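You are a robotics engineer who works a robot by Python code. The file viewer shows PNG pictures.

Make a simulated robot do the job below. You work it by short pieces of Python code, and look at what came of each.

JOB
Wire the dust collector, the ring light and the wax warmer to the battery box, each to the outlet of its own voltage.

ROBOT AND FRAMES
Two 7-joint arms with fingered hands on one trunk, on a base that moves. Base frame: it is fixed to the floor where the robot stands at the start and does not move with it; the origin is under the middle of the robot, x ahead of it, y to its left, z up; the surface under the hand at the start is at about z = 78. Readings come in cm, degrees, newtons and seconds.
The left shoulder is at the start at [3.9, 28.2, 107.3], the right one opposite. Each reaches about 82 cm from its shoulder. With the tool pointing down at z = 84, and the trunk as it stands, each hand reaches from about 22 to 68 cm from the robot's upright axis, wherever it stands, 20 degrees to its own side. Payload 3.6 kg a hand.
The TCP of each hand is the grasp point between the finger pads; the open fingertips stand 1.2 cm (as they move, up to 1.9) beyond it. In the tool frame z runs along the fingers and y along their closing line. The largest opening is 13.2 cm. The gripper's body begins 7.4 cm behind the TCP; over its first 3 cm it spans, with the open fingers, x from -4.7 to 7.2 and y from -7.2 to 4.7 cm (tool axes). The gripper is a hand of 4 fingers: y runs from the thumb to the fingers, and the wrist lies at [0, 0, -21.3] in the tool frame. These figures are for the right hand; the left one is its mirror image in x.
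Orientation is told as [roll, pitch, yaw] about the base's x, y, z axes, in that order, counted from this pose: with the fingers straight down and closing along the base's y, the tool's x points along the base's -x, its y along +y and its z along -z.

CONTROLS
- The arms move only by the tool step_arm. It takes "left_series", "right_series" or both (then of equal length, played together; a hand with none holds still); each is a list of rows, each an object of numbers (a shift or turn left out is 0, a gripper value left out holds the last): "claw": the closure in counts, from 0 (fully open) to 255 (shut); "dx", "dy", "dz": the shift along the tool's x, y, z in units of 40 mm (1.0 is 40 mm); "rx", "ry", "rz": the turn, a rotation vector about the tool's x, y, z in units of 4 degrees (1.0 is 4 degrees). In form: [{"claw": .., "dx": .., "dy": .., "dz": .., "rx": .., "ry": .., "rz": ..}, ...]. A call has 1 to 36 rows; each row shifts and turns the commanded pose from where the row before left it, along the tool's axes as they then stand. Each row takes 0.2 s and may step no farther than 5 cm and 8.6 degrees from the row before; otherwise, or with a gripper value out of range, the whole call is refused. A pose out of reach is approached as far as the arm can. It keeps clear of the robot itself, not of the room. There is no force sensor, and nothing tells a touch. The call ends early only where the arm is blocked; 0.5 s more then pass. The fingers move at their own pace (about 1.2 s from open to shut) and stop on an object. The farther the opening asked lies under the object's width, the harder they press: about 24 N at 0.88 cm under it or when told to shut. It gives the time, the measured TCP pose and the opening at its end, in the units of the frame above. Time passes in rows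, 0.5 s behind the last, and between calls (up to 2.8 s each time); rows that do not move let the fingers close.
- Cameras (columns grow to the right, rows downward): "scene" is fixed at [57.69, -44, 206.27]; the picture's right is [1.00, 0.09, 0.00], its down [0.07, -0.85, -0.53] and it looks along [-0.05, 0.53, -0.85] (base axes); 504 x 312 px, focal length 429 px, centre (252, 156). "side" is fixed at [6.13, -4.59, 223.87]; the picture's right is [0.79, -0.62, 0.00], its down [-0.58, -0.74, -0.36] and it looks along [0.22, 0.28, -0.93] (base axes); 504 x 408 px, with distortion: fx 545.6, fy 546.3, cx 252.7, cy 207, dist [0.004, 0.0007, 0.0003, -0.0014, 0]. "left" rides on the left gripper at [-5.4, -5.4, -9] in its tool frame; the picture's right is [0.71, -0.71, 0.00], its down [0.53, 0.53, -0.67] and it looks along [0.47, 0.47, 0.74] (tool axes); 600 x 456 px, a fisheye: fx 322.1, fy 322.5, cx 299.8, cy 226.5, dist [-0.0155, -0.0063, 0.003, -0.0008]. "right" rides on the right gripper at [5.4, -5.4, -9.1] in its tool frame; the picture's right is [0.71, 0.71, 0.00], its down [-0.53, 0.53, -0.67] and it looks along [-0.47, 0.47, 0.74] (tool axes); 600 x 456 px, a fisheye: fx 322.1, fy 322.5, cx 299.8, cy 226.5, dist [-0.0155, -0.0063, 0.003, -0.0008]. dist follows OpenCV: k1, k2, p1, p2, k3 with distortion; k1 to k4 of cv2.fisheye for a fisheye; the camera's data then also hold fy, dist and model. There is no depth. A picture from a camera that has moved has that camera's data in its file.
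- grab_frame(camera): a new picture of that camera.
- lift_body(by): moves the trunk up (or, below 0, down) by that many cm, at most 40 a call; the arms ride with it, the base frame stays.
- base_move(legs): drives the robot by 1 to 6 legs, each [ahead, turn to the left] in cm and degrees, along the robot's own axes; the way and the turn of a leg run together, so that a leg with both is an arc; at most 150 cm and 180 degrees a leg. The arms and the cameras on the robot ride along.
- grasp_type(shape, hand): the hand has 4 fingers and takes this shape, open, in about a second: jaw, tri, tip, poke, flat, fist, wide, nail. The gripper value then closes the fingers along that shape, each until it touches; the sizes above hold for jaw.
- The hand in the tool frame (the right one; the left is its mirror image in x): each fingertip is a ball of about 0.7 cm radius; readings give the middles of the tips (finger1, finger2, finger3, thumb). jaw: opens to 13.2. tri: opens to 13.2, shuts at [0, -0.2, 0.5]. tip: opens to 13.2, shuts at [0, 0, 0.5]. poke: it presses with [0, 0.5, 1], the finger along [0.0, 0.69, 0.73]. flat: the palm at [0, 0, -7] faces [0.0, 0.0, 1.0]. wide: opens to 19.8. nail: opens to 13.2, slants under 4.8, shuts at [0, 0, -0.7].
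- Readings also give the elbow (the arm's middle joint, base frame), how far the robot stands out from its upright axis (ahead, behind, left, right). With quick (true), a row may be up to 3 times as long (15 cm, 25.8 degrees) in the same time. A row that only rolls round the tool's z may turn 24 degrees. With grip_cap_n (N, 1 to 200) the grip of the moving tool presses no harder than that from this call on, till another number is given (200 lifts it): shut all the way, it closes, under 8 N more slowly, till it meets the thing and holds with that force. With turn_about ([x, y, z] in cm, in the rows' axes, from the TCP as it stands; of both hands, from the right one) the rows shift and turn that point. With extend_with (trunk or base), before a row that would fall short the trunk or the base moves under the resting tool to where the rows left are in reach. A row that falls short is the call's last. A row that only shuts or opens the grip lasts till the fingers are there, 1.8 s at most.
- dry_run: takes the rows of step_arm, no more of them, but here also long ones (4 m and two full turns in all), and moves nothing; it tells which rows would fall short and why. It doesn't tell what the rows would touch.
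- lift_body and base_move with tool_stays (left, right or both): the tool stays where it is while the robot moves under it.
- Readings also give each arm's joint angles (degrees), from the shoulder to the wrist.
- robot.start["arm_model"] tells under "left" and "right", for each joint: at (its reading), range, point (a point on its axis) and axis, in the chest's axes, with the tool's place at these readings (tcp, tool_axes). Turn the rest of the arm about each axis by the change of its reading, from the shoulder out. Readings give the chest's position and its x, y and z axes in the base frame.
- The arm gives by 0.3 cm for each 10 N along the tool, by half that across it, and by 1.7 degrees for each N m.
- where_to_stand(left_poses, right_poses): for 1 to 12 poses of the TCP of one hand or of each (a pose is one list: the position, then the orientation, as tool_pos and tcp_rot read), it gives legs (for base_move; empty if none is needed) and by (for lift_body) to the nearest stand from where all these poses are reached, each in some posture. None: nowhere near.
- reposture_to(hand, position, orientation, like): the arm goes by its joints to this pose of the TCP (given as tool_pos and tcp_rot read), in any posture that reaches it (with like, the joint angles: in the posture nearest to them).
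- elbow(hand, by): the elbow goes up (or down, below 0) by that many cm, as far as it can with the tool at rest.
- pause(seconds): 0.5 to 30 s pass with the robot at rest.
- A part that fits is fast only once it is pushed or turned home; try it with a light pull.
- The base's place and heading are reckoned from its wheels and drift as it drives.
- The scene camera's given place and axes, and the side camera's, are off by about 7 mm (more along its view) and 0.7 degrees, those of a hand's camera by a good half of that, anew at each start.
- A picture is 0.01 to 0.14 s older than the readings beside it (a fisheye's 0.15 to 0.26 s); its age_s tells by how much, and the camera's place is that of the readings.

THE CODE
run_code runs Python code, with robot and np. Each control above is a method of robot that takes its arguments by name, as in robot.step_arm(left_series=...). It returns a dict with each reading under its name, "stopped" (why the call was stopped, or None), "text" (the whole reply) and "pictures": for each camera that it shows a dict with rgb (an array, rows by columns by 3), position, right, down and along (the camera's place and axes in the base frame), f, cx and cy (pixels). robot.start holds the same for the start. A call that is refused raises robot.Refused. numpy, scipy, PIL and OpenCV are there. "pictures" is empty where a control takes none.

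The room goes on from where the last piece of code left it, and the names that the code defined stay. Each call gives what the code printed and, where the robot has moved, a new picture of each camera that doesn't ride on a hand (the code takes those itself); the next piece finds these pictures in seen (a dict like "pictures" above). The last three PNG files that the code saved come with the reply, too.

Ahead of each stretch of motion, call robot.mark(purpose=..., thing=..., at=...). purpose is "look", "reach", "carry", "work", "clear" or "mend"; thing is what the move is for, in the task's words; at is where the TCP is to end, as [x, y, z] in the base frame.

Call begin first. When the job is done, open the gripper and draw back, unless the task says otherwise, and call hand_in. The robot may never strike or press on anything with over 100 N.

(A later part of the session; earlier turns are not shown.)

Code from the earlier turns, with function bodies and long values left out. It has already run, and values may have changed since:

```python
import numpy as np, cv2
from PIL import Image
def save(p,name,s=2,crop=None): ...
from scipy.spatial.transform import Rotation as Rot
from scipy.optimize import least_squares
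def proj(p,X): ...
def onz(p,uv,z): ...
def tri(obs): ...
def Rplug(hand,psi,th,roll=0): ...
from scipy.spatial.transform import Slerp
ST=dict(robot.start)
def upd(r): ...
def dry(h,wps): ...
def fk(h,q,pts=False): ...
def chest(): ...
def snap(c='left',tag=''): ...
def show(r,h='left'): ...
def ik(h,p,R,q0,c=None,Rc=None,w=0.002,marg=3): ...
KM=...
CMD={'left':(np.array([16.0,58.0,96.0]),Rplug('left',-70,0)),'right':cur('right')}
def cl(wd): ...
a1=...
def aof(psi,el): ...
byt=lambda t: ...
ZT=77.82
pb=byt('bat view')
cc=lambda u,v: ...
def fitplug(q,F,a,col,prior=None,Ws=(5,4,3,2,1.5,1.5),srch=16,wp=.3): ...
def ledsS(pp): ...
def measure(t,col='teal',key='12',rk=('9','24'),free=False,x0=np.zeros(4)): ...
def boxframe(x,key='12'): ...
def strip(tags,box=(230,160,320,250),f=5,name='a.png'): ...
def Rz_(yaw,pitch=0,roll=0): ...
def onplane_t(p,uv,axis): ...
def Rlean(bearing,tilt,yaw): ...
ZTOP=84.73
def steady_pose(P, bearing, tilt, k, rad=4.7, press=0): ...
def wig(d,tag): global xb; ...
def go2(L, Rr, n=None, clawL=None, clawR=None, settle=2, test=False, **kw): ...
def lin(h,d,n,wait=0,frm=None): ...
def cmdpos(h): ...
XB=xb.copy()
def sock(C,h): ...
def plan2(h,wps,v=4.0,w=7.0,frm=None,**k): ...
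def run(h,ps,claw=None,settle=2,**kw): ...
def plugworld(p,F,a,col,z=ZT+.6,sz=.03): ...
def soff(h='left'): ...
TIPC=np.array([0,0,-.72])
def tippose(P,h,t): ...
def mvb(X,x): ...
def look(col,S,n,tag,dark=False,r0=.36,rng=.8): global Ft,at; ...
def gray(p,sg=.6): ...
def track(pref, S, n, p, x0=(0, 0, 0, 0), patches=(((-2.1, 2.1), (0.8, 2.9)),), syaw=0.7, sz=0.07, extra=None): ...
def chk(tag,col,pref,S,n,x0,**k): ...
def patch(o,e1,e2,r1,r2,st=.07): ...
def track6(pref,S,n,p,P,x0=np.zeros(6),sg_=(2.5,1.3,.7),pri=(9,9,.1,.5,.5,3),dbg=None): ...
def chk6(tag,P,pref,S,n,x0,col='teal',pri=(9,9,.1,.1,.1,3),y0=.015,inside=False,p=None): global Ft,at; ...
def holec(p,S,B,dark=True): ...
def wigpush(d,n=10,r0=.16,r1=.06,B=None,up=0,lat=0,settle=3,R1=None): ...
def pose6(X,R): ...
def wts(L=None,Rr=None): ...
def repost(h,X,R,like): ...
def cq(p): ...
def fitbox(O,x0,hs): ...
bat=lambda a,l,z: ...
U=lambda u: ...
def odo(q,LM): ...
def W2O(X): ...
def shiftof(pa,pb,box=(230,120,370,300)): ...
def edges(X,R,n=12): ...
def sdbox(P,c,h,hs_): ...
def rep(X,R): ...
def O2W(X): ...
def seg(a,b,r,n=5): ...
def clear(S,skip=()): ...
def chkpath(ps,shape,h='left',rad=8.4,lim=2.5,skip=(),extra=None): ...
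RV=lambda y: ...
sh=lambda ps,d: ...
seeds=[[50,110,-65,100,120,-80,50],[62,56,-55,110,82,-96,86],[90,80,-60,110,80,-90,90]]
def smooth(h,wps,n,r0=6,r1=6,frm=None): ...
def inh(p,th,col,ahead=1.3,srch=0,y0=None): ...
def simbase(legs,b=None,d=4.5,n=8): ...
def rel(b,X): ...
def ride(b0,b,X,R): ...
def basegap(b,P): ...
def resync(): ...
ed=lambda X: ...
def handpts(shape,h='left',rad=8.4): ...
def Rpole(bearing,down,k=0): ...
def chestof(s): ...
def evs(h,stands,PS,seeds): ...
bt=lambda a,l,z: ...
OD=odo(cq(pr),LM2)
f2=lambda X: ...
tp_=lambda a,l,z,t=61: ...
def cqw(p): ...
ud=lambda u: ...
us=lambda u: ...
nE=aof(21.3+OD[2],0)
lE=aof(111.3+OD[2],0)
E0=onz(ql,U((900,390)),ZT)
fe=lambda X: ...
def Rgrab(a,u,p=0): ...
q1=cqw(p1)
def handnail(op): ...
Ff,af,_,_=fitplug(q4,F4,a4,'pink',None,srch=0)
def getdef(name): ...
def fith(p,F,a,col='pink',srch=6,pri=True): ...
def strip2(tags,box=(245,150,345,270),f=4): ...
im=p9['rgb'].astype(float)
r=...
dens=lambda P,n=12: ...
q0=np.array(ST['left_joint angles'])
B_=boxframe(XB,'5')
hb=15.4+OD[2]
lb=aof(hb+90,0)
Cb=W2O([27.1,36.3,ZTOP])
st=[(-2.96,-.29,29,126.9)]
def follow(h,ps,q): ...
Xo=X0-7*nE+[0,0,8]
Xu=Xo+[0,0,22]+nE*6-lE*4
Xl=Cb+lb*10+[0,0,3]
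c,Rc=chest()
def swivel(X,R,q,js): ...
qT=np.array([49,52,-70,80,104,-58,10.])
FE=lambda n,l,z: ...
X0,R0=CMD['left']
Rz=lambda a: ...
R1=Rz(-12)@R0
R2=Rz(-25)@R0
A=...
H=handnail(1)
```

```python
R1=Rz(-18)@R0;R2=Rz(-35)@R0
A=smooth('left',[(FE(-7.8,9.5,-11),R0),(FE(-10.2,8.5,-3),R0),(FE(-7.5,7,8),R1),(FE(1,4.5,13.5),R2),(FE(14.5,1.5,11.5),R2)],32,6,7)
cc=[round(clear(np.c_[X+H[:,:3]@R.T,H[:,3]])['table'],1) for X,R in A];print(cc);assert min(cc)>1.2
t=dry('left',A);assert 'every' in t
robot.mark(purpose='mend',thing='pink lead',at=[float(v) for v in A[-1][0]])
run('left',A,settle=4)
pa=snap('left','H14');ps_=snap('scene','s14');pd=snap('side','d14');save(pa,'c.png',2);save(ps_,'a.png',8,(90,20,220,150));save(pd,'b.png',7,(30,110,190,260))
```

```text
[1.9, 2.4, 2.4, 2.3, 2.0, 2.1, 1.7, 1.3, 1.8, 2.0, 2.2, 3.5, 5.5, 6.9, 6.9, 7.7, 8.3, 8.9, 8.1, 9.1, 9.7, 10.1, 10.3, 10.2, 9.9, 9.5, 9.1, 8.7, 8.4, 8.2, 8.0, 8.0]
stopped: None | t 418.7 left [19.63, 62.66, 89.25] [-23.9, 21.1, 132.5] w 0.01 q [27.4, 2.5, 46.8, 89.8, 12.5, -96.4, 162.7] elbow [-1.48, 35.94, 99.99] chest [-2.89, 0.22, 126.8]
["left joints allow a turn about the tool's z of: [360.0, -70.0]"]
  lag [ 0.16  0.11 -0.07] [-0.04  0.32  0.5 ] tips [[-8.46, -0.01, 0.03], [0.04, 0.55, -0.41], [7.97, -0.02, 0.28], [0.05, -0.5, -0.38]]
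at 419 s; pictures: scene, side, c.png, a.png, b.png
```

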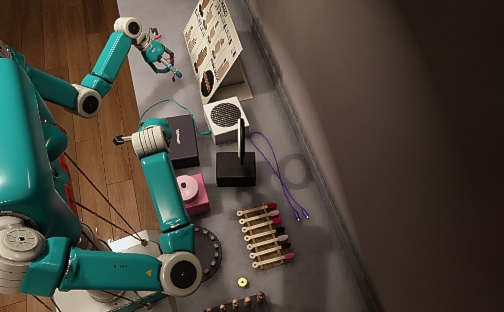

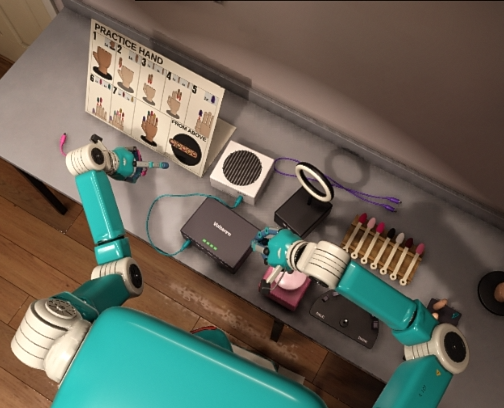

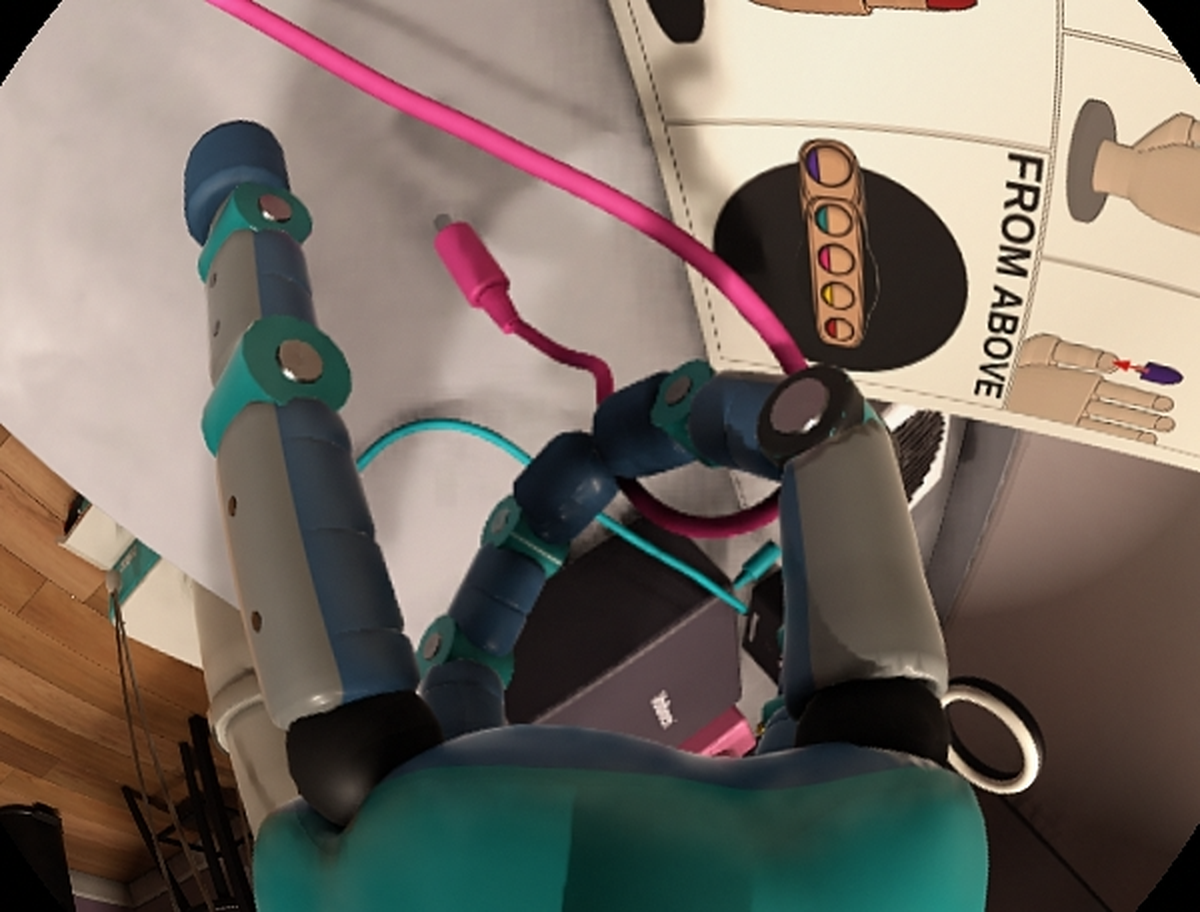

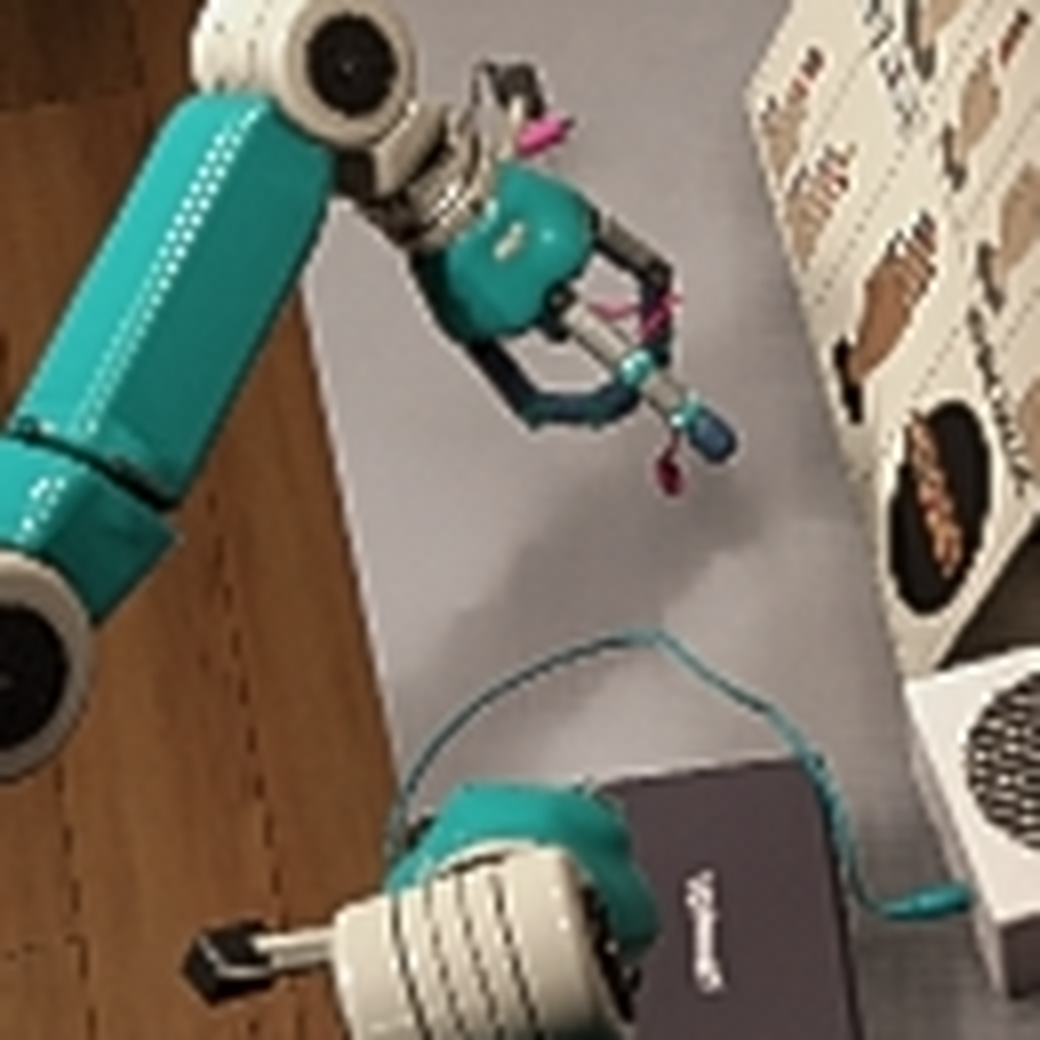

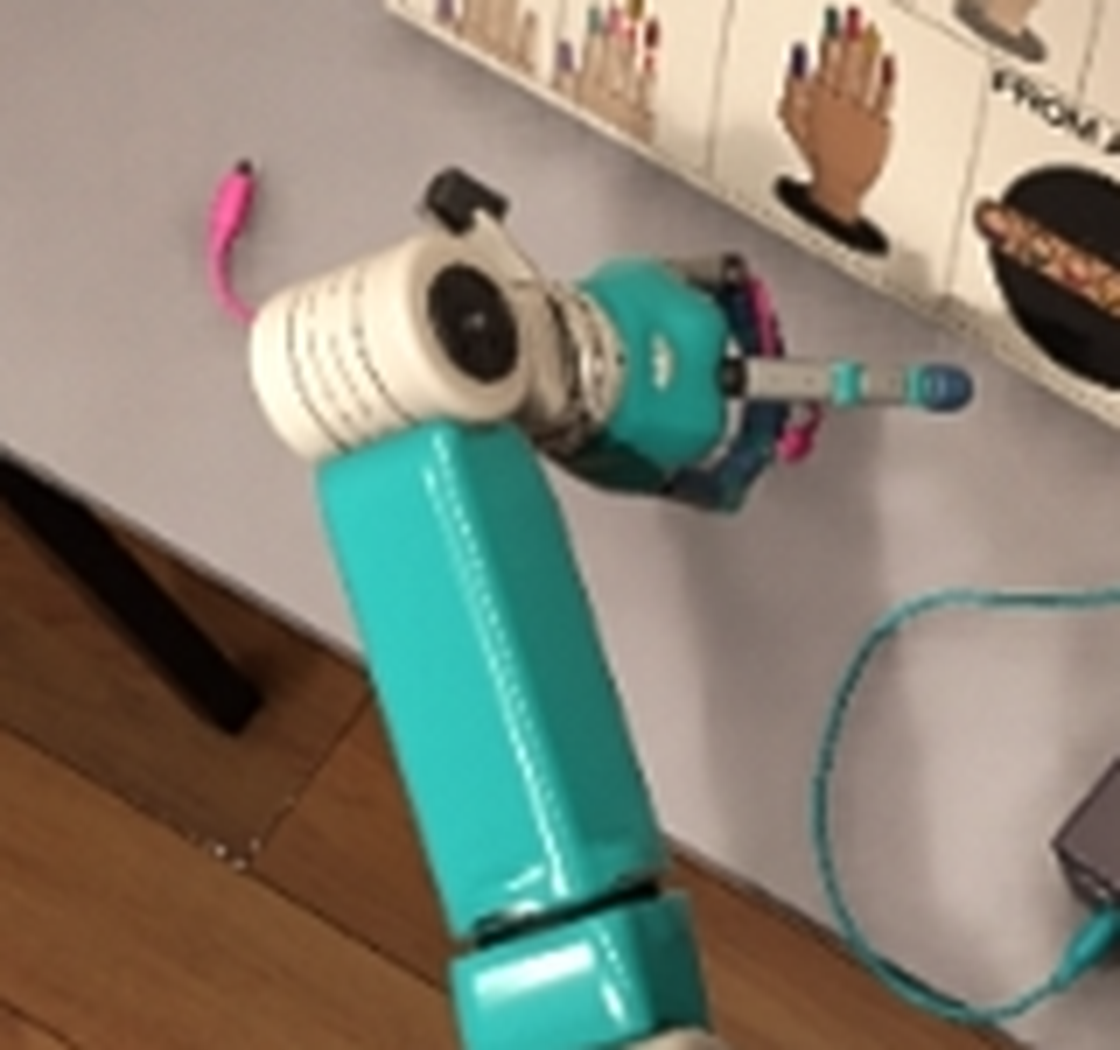

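```python
X0,R0=CMD['left'];ax=np.cross(R0[:,2],[0,0,-1]);ax/=np.linalg.norm(ax);R3=Rot.from_rotvec(ax*np.radians(17)).as_matrix()@R0
A=smooth('left',[(FE(14.5,2.6,9),R0),(FE(14,6,6),Rot.from_rotvec(ax*np.radians(9)).as_matrix()@R0),(FE(13.5,9,3.9),R3)],13,3,4)
cc=[round(clear(np.c_[X+H[:,:3]@R.T,H[:,3]])['table'],1) for X,R in A];print(cc);assert min(cc)>.8
t=dry('left',A);assert 'every' in t
run('left',A,settle=3)
pa=snap('left','H15');ps_=snap('scene','s15');pd=snap('side','d15');save(pa,'c.png',2);save(ps_,'a.png',8,(90,20,220,150));save(pd,'b.png',7,(30,110,190,260))
```

```text
[7.8, 7.2, 6.3, 5.4, 4.8, 4.2, 3.8, 3.4, 3.0, 2.7, 2.4, 2.3, 2.3]
stopped: None | t 422.0 left [15.68, 69.23, 81.59] [-10.7, 10.3, 135.8] w 0.01 q [32.6, 15.5, 44.9, 59.7, 3.6, -87.1, 160.8] elbow [-2.06, 42.69, 103.23] chest [-2.89, 0.21, 126.8]
["left joints allow a turn about the tool's z of: [360.0, -40.0]"]
  lag [-0.05  0.1  -0.13] [-0.21 -0.03  0.23] tips [[-8.46, -0.01, 0.03], [0.04, 0.55, -0.41], [7.97, -0.02, 0.28], [0.05, -0.5, -0.38]]
at 422 s; pictures: scene, side, c.png, a.png, b.png
```

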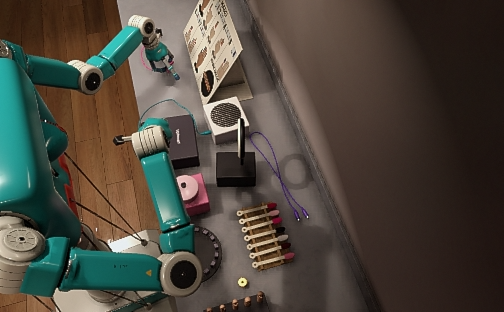

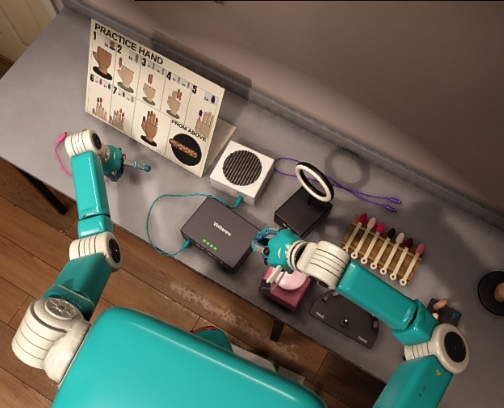

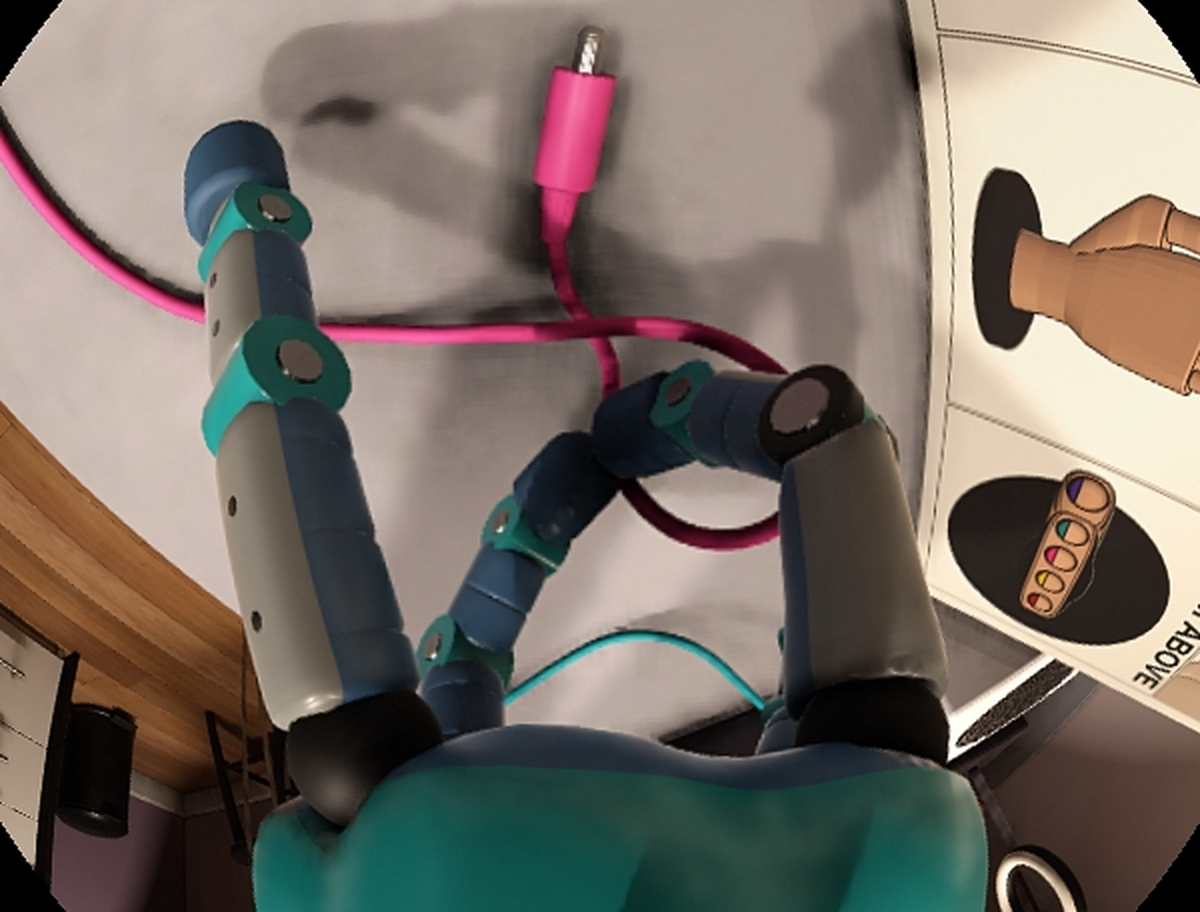

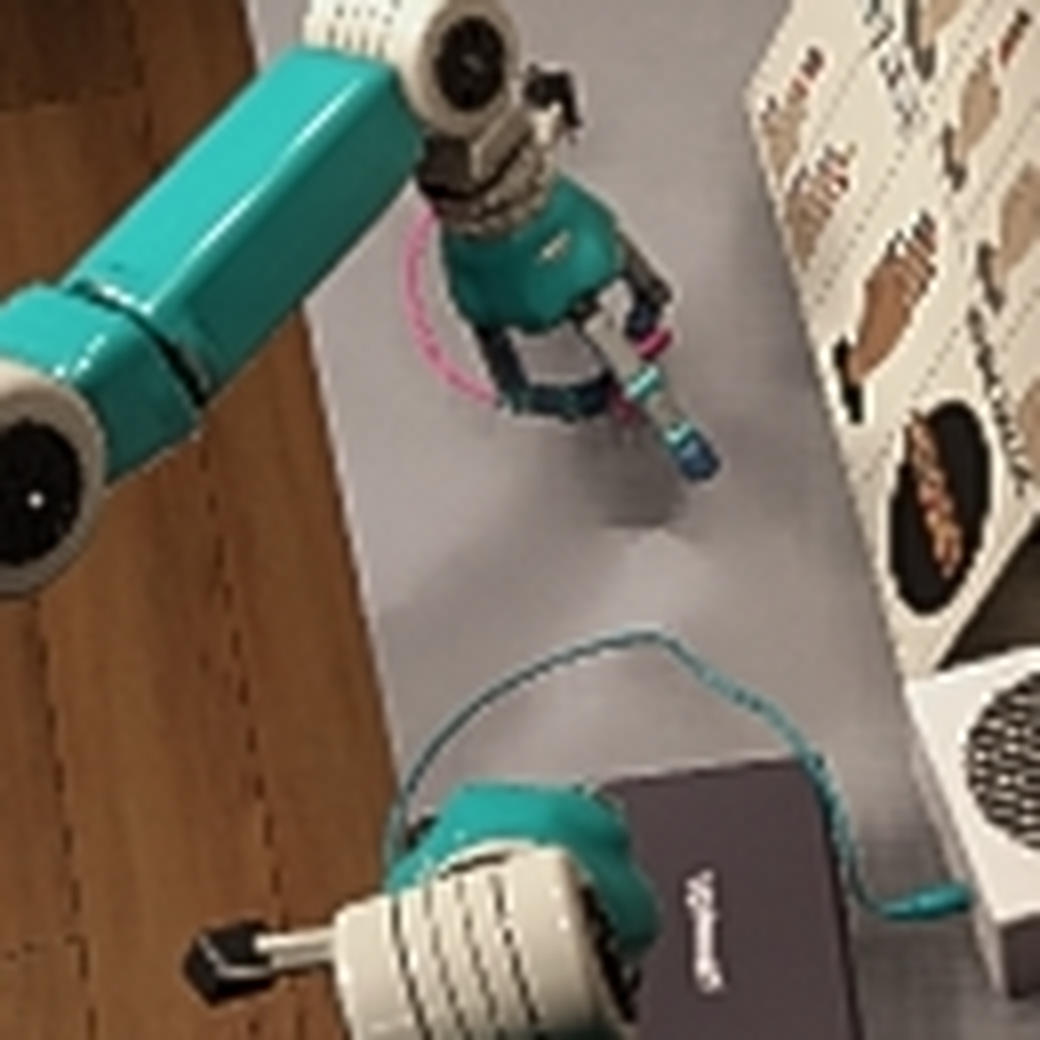

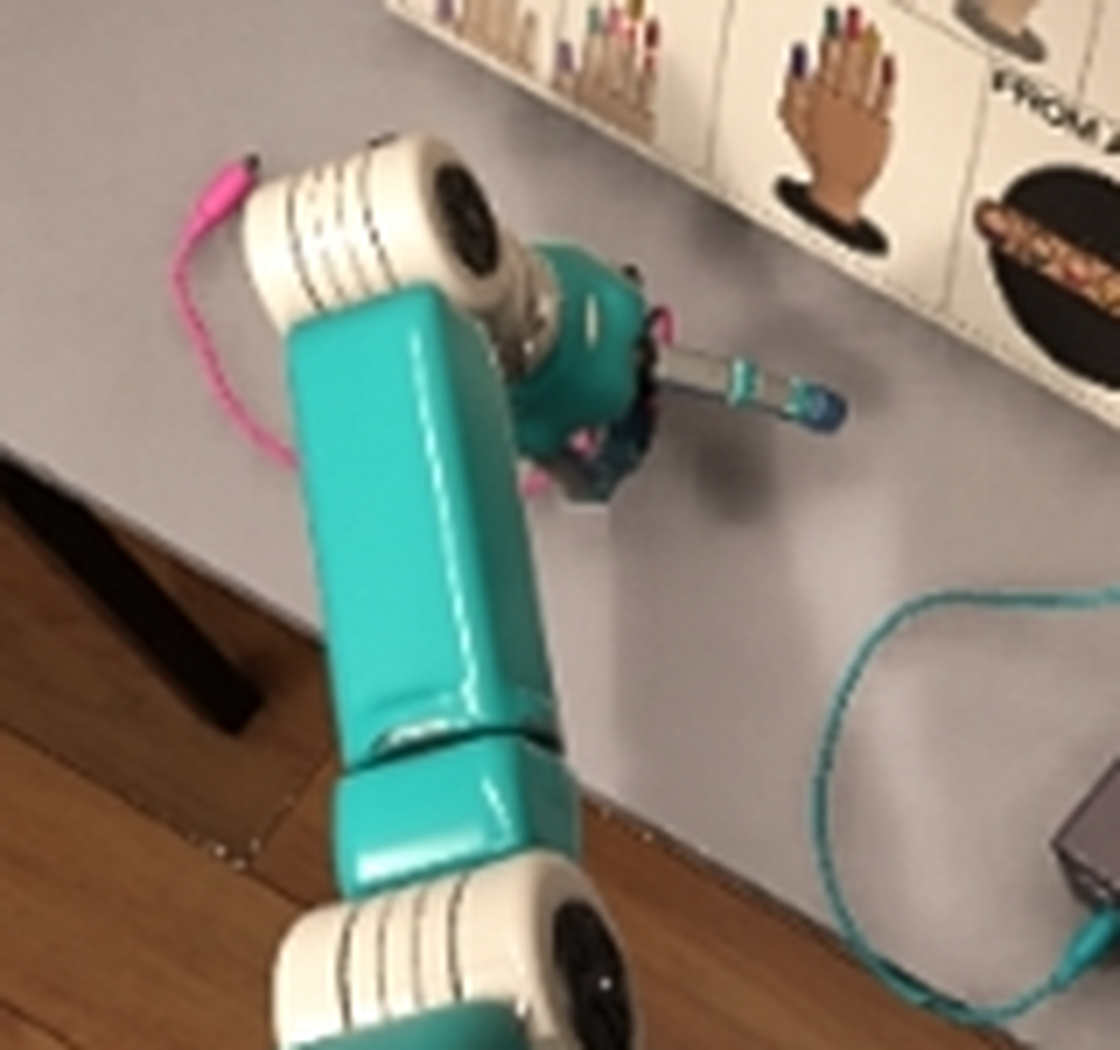

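```python
X0,R0=CMD['left']
robot.mark(purpose='clear',thing='pink lead',at=[float(v) for v in X0+[0,0,5]])
Rv=Rplug('left',118,0)
A=[(X0,R0)]*3+smooth('left',[(X0+[0,0,5]+1.5*lE,Rv)],6,2,2)
run('left',A,claw=[cl(1),cl(2.2),cl(3.2)]+[cl(3.6)]*6,settle=3)
pa=snap('left','H16');ps_=snap('scene','s16');pd=snap('side','d16');save(pa,'c.png',2);save(ps_,'a.png',8,(90,20,220,150));save(pd,'b.png',7,(30,110,190,260))
```

```text
stopped: None | t 425.6 left [15.26, 70.6, 86.52] [0.3, 0.0, 117.9] w 3.58 q [39.7, 22.3, 34.0, 52.4, -2.5, -97.5, 150.0] elbow [-0.01, 46.1, 107.42] chest [-2.89, 0.22, 126.8]
["left joints allow a turn about the tool's z of: [350.0, -40.0]"]
  lag [ 0.09  0.08 -0.2 ] [-0.14  0.27 -0.1 ] tips [[-9.63, -0.02, -0.91], [0.03, 2.51, -0.78], [9.27, 0.0, -0.6], [0.02, -2.43, -0.66]]
at 426 s; pictures: scene, side, c.png, a.png, b.png
```

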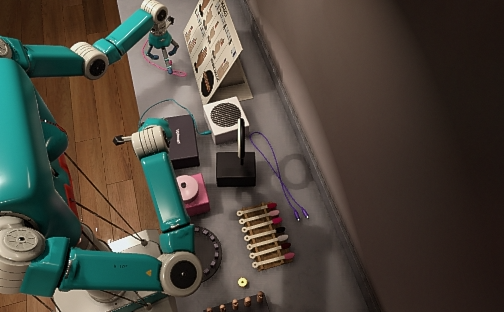

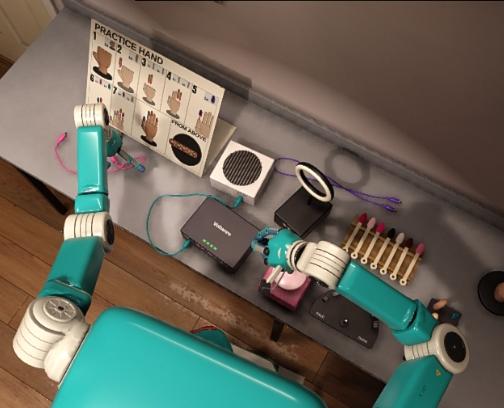

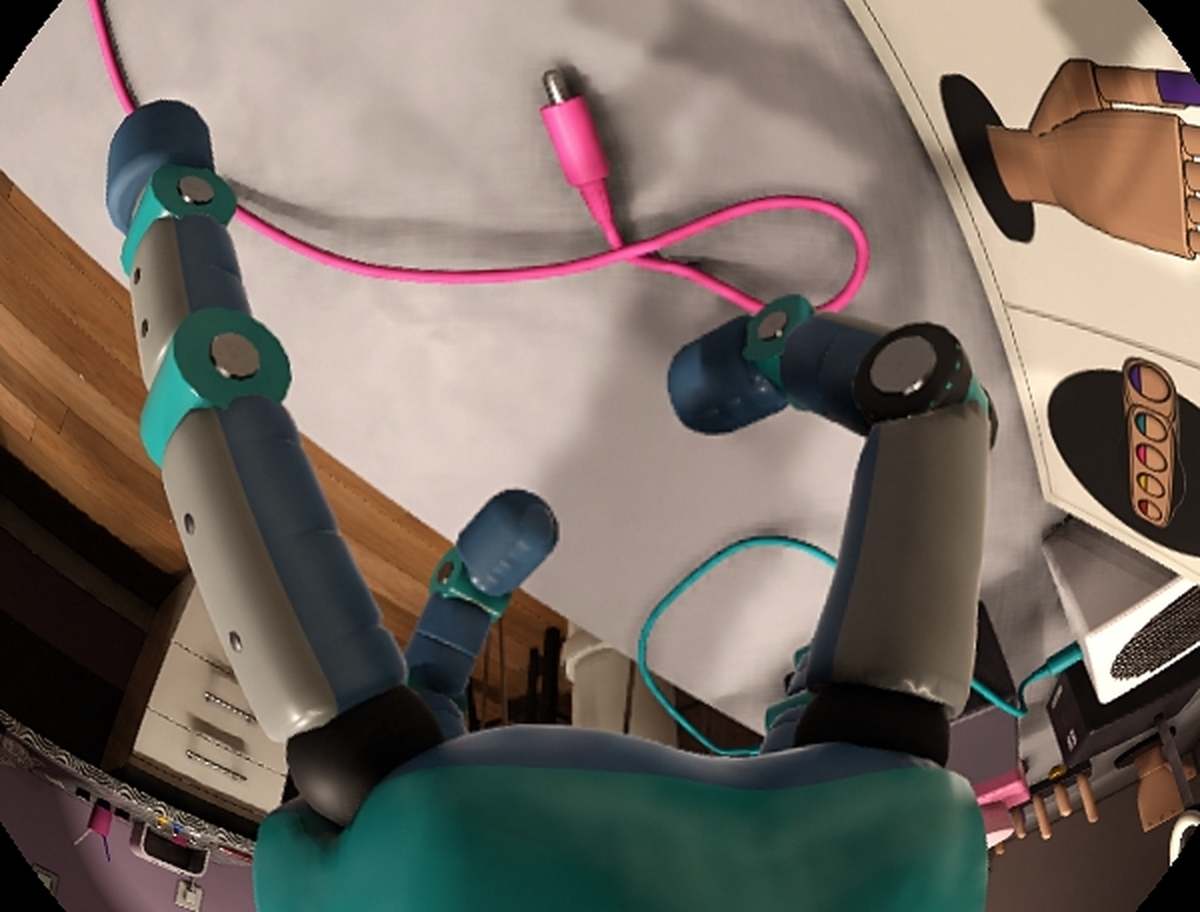

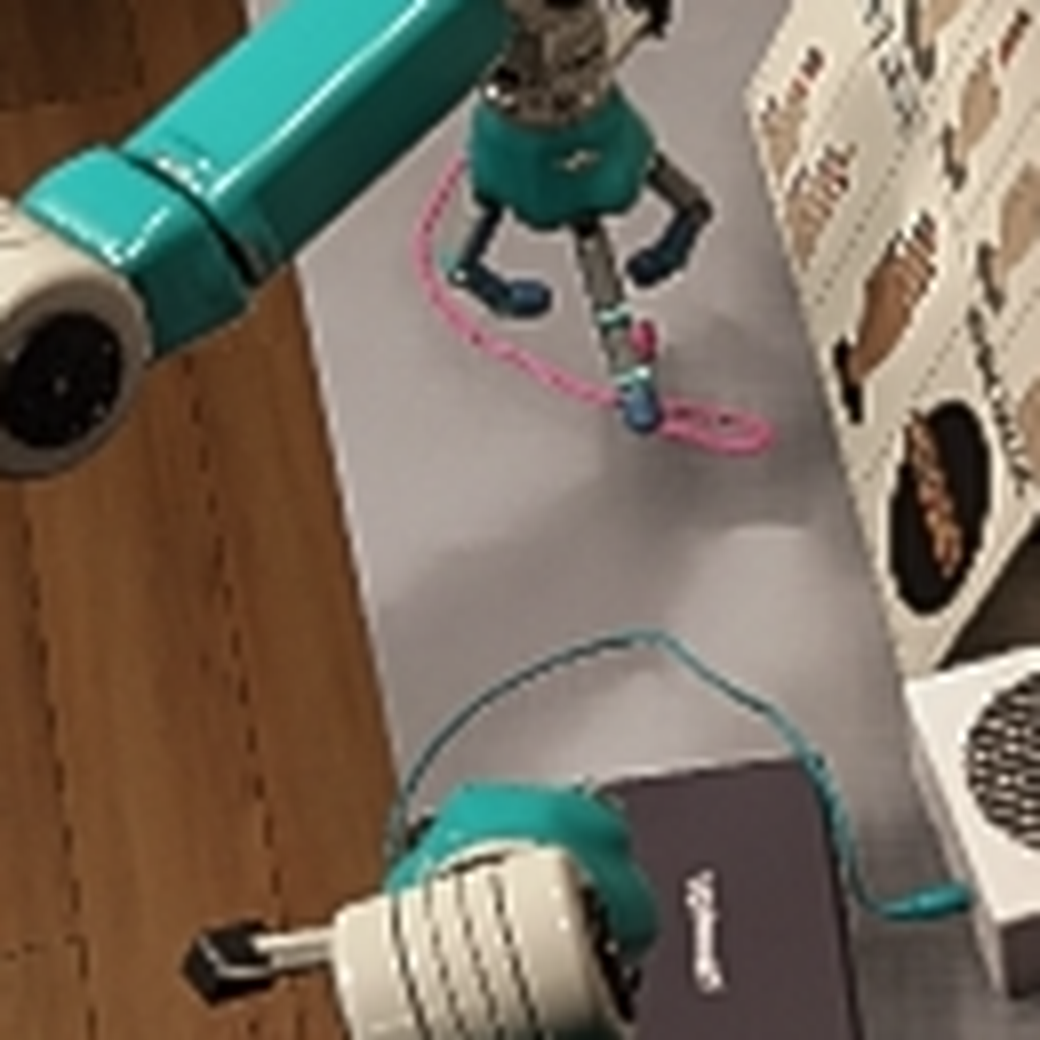

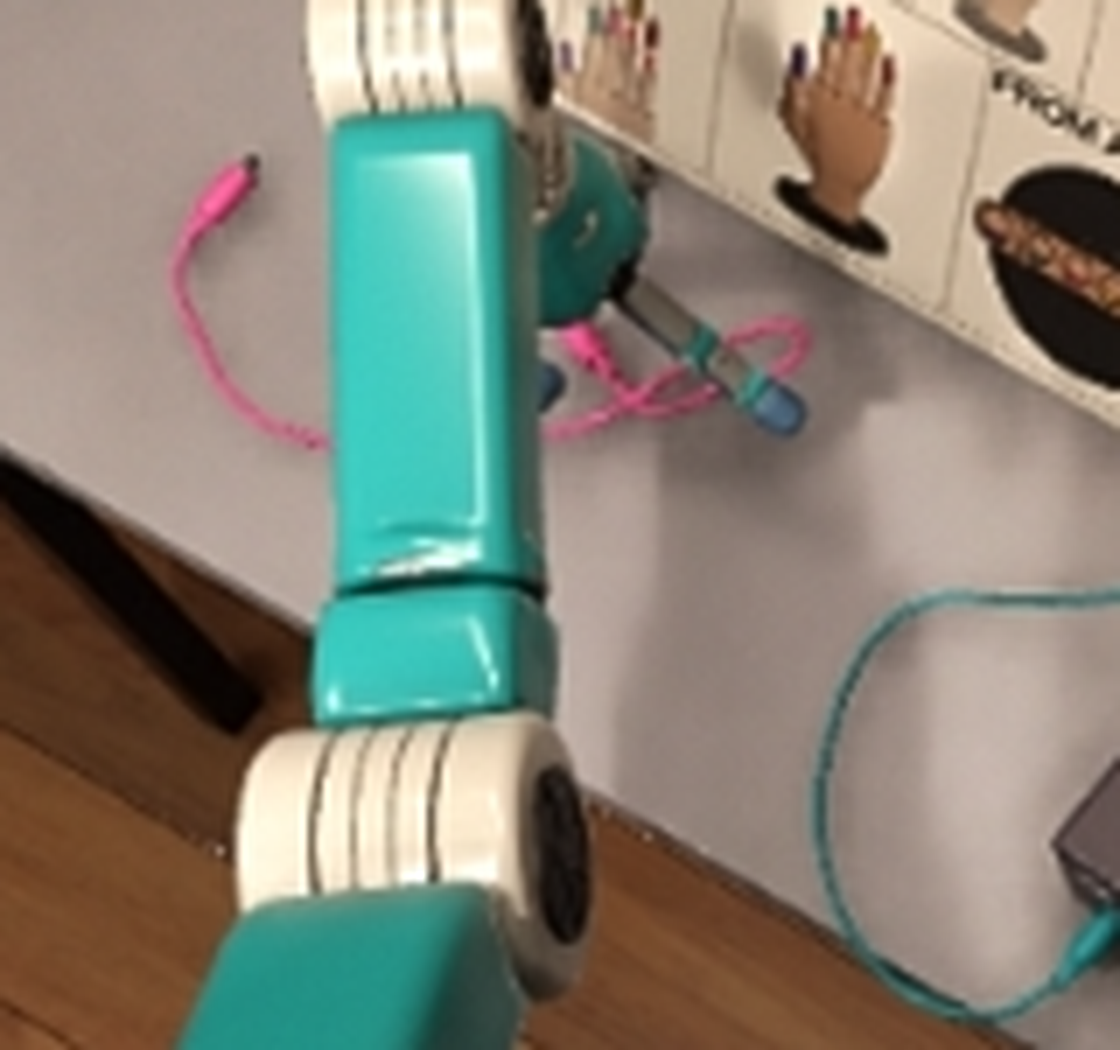

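```python
import linecache
ks=[k for k in linecache.cache if k.startswith('code')]
src={int(k[4:]):''.join(linecache.cache[k][2]) for k in ks}
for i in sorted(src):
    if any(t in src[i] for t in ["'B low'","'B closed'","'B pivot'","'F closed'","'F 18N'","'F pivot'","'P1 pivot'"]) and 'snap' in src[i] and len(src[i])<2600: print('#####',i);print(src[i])
print(getdef('plugworld')[1],getdef('about') and getdef('about')[1],TIPC)
q=cqw(pa);Fg=onz(q,U((562,103)),ZT+.6);Rg_=onz(q,U((588,183)),ZT+.6);ag=(Fg-Rg_)/np.linalg.norm(Fg-Rg_)
out=plugworld(pa,Fg,ag,'pink');print(out[:2],fe(out[0]))
```

```text
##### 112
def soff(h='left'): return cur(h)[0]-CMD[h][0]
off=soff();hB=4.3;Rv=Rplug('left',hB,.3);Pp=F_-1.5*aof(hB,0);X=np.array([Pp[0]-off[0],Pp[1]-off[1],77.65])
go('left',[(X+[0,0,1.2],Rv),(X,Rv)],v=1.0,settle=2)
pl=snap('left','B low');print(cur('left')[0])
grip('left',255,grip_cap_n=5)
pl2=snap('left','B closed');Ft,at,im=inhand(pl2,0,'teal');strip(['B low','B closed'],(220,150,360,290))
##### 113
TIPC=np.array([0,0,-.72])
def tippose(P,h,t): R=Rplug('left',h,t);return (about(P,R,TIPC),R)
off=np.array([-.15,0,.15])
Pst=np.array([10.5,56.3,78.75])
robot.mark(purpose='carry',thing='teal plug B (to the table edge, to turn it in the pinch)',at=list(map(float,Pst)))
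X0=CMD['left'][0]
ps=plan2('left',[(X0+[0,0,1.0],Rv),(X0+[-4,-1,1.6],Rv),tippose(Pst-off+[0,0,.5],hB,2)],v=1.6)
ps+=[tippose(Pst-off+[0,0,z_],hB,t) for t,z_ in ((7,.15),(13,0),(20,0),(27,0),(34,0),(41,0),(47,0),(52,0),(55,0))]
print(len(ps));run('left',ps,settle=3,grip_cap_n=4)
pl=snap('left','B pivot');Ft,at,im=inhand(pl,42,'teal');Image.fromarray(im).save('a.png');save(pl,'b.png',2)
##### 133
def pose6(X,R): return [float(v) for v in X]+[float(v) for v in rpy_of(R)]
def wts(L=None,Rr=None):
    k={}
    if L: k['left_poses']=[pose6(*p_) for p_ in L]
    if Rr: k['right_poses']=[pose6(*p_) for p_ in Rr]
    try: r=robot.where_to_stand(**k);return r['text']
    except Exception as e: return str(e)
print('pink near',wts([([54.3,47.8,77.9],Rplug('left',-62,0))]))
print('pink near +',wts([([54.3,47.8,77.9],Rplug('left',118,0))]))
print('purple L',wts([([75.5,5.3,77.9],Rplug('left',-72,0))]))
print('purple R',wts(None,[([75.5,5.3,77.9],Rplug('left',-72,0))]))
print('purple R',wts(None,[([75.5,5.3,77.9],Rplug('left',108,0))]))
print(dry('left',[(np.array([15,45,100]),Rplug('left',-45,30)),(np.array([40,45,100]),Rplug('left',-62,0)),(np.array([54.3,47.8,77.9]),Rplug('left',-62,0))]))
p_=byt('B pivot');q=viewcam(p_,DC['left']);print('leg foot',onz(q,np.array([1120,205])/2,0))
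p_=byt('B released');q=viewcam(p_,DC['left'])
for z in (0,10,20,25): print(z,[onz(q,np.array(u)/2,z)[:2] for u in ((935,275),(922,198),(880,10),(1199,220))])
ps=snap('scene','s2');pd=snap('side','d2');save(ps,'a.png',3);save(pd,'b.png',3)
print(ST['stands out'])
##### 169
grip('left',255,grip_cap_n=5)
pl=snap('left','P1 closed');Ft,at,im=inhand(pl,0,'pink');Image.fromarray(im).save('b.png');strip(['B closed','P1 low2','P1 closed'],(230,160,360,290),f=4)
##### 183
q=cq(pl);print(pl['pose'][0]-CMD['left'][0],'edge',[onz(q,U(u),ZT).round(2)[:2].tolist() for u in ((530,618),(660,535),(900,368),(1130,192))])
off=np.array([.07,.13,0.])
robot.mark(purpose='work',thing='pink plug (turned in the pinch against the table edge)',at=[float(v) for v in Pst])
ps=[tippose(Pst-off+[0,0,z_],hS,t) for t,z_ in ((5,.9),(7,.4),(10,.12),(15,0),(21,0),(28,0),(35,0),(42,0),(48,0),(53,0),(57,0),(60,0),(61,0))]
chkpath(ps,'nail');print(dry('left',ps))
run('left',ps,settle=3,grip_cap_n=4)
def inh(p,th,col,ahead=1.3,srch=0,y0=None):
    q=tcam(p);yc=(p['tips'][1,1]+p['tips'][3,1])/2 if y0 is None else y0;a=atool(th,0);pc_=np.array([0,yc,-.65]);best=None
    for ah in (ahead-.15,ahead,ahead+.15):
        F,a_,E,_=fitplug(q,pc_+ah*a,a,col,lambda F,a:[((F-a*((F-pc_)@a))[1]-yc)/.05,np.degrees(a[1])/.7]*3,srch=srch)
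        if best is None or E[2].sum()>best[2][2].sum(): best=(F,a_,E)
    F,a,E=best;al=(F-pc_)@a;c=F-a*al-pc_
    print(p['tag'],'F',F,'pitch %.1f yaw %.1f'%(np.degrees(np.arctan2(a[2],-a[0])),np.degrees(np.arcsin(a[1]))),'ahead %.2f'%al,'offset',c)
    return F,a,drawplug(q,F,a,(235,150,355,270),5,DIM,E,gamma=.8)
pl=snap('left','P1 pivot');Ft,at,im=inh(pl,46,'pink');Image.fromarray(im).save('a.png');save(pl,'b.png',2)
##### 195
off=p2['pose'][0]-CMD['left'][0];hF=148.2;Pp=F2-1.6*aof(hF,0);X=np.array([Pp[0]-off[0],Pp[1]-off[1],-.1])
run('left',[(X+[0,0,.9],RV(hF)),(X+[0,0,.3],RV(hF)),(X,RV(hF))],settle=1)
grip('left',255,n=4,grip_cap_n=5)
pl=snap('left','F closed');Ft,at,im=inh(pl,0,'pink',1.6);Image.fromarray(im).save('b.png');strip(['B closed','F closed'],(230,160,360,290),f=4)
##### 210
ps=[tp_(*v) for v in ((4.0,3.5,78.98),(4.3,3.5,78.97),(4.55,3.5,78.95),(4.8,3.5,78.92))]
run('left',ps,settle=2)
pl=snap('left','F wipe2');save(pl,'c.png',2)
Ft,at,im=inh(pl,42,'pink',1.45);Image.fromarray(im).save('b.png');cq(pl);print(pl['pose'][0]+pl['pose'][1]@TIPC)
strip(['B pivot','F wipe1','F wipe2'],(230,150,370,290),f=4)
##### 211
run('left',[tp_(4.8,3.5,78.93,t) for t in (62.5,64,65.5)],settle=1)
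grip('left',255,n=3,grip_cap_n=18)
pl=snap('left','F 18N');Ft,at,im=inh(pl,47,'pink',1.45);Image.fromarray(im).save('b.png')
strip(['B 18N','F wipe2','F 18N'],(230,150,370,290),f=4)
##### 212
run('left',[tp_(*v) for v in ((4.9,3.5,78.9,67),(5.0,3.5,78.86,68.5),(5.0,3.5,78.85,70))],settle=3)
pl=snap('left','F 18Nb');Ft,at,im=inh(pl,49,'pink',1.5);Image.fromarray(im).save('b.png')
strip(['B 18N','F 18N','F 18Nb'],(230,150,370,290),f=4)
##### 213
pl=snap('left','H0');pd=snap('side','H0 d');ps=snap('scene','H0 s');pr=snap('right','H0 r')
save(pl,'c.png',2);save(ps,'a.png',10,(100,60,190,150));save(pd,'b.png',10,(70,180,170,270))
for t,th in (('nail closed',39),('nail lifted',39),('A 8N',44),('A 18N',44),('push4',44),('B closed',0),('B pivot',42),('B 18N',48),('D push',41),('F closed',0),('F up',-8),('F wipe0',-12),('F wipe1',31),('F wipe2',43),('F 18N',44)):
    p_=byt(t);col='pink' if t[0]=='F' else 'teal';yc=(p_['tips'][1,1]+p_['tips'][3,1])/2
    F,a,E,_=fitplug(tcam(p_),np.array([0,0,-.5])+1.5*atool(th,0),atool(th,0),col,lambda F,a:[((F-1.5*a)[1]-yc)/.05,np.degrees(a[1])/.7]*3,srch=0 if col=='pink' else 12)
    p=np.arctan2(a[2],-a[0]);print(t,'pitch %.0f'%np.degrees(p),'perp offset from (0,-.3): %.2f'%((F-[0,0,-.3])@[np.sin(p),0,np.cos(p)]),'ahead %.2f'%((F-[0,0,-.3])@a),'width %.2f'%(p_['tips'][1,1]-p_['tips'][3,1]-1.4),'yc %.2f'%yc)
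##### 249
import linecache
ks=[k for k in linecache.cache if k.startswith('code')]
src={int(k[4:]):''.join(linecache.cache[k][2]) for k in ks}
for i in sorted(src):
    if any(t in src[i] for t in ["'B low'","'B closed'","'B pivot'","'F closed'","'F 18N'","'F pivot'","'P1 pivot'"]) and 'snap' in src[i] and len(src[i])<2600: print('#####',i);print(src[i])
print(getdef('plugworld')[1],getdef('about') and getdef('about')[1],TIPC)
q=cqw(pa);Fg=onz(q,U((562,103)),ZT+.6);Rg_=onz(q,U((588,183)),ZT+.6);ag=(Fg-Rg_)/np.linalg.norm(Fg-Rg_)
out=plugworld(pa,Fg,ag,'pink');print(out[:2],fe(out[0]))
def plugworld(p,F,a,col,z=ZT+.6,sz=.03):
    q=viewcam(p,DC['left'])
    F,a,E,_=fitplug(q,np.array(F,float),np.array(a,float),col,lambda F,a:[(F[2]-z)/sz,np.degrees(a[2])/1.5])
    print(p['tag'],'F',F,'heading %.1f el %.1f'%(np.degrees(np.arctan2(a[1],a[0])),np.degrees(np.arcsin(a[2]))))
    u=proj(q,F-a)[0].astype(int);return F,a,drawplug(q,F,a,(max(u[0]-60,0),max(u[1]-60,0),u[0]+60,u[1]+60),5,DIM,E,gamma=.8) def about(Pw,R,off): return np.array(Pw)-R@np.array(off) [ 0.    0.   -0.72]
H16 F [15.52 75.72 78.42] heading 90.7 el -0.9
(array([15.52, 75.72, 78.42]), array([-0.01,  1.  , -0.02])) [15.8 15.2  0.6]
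at 426 s; pictures: none, as the robot has not moved
```

```python
Fp,ap=out[0],out[1];hP=90.7;Pp=Fp-1.5*aof(hP,0);Rv=Rplug('left',hP,0)
Xh=np.r_[Pp[:2],ZT+2.3]
A=smooth('left',[(Xh+[0,-.3,2],Rv),(Xh,Rv)],8,2,3);t=dry('left',A+[(np.r_[Pp[:2],ZT+.4],Rv)]);print(t[:200]);chkpath(A,'nail',lim=6);assert 'every' in t
robot.mark(purpose='reach',thing='pink lead plug',at=[float(Pp[0]),float(Pp[1]),ZT+.5])
run('left',A,claw=np.linspace(cl(3.6),cl(2.8),8),settle=3)
pb=snap('left','G1');F1,a1,im=plugworld(pb,Fp,ap,'pink');Image.fromarray(im).save('a.png');save(pb,'c.png',2)
q1,q0_=cqw(pb),cqw(byt('H16'))
print([tri([(q0_,proj(q0_,Fp-s*ap)[0]),(q1,proj(q1,F1-s*a1)[0])]) for s in(0,2.3)])
Ff,af,_,_=fitplug(q1,F1,a1,'pink',None,srch=0);print('free',Ff)
```

```text
left hand would fall short: row 6, 7, 9 (row 6: the arm is stretched; short by 1.3 cm and 0.0 degrees; the last pose is in reach with the trunk moved by -5.0 cm; with extend_with the robot looks for a
clear {'stand': (3.26, 7), 'table': (2.32, 7)}
Traceback (most recent call last):
  File "code250", line 3, in <module>
    A=smooth('left',[(Xh+[0,-.3,2],Rv),(Xh,Rv)],8,2,3);t=dry('left',A+[(np.r_[Pp[:2],ZT+.4],Rv)]);print(t[:200]);chkpath(A,'nail',lim=6);assert 'every' in t
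                                                                                                                                                ^^^^^^^^^^^^
AssertionError
at 426 s; pictures: scene, side
```

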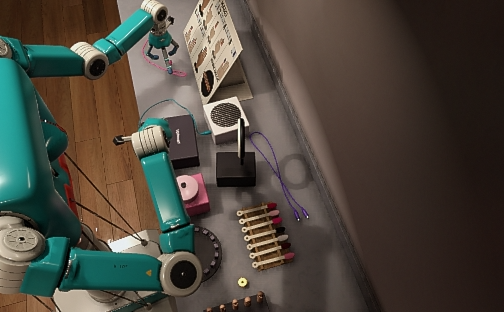

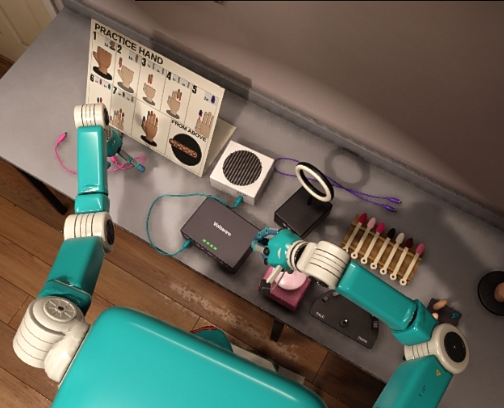

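```python
Xa=np.r_[Pp[:2],ZT+8.6];A=smooth('left',[(Xa,Rv)],5,2,2);t=dry('left',A);print(t[:100]);assert 'every' in t
robot.mark(purpose='reach',thing='pink lead plug',at=[float(Pp[0]),float(Pp[1]),ZT+.5])
run('left',A,claw=np.linspace(cl(3.6),cl(2.8),5),settle=0)
r=upd(robot.lift_body(by=-6.2));show(r);show(r,'right');resync();print(CMD['left'][0],CMD['right'][0])
pb=snap('left','G1');F1,a1,im=plugworld(pb,Fp,ap,'pink');Image.fromarray(im).save('a.png');save(pb,'c.png',2)
q1,q0_=cqw(pb),cqw(byt('H16'))
print([tri([(q0_,proj(q0_,Fp-s*ap)[0]),(q1,proj(q1,F1-s*a1)[0])]) for s in(0,2.3)])
Ff,af,_,_=fitplug(q1,F1,a1,'pink',None,srch=0);print('free',Ff)
```

```text
every row is in reach
left fingertips at the last pose, as now bent (base frame): [[15.3, 83.8, 87.5
Traceback (most recent call last):
  File "code251", line 3, in <module>
    run('left',A,claw=np.linspace(cl(3.6),cl(2.8),5),settle=0)
    ~~~^^^^^^^^^^^^^^^^^^^^^^^^^^^^^^^^^^^^^^^^^^^^^^^^^^^^^^^
  File "code108", line 8, in run
    r=robot.step_arm(**{h+'_series':rows},**kw);upd(r);CMD[h]=(np.array(ps[-1][0],float),ps[-1][1]);show(r,h)
Refused: row 3 steps farther than a row can; nothing moved
at 426 s; pictures: scene, side
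```

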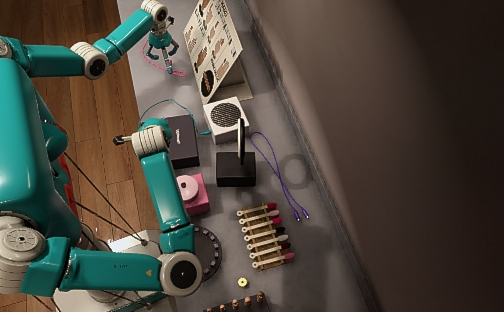

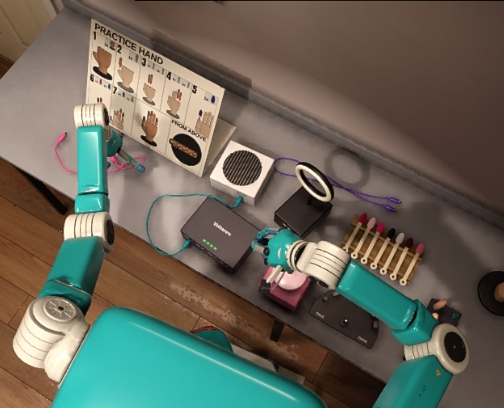

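```python
A=smooth('left',[(Xa,Rv)],6,2,2)
run('left',A,claw=np.linspace(cl(3.6),cl(2.8),6),settle=0)
r=upd(robot.lift_body(by=-6.2));show(r);show(r,'right');resync();print(CMD['left'][0],CMD['right'][0])
pb=snap('left','G1');F1,a1,im=plugworld(pb,Fp,ap,'pink');Image.fromarray(im).save('a.png');save(pb,'c.png',2)
q1,q0_=cqw(pb),cqw(byt('H16'))
print([tri([(q0_,proj(q0_,Fp-s*ap)[0]),(q1,proj(q1,F1-s*a1)[0])]) for s in(0,2.3)])
Ff,af,_,_=fitplug(q1,F1,a1,'pink',None,srch=0);print('free',Ff)
```

```text
stopped: None | t 427.3 left [15.53, 74.38, 86.34] [0.0, 0.0, 90.7] w 2.84 q [47.8, 31.0, 29.5, 29.9, 2.1, -86.0, 122.5] elbow [0.46, 50.03, 112.89] chest [-2.88, 0.22, 126.8]
["left joints allow a turn about the tool's z of: [300.0, -50.0]"]
  lag [-0.01  0.16 -0.08] [ 0. -0.  0.] tips [[-9.63, -0.02, -0.91], [0.03, 2.01, -0.68], [9.38, -0.03, -0.86], [0.0, -2.1, -0.69]]
stopped: None | t 428.6 left [15.63, 74.37, 80.16] [-0.1, 0.0, 90.8] w 2.83 q [47.7, 30.0, 32.4, 31.9, -0.5, -87.1, 121.8] elbow [0.83, 49.82, 106.01] chest [-2.83, 0.31, 120.65]
stopped: None | t 428.6 right [28.1, 21.03, 104.59] [34.9, 30.1, -19.3] w 0.0 q [54.9, 29.6, -45.6, 121.6, 64.0, -73.5, 54.8] elbow [41.46, -17.8, 107.08] chest [-2.83, 0.31, 120.65]
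[15.62 74.27 80.18] [ 28.05  20.94 104.46]
G1 F [15.52 75.7  78.45] heading 92.5 el -6.8
[(array([15.53, 75.72, 78.49]), [[0.1, 0.1], [-0.2, -0.0]]), (array([15.61, 73.47, 78.75]), [[0.6, 0.4], [-0.9, -0.1]])]
free [15.75 75.91 78.95]
at 429 s; pictures: scene, side, a.png, c.png
```

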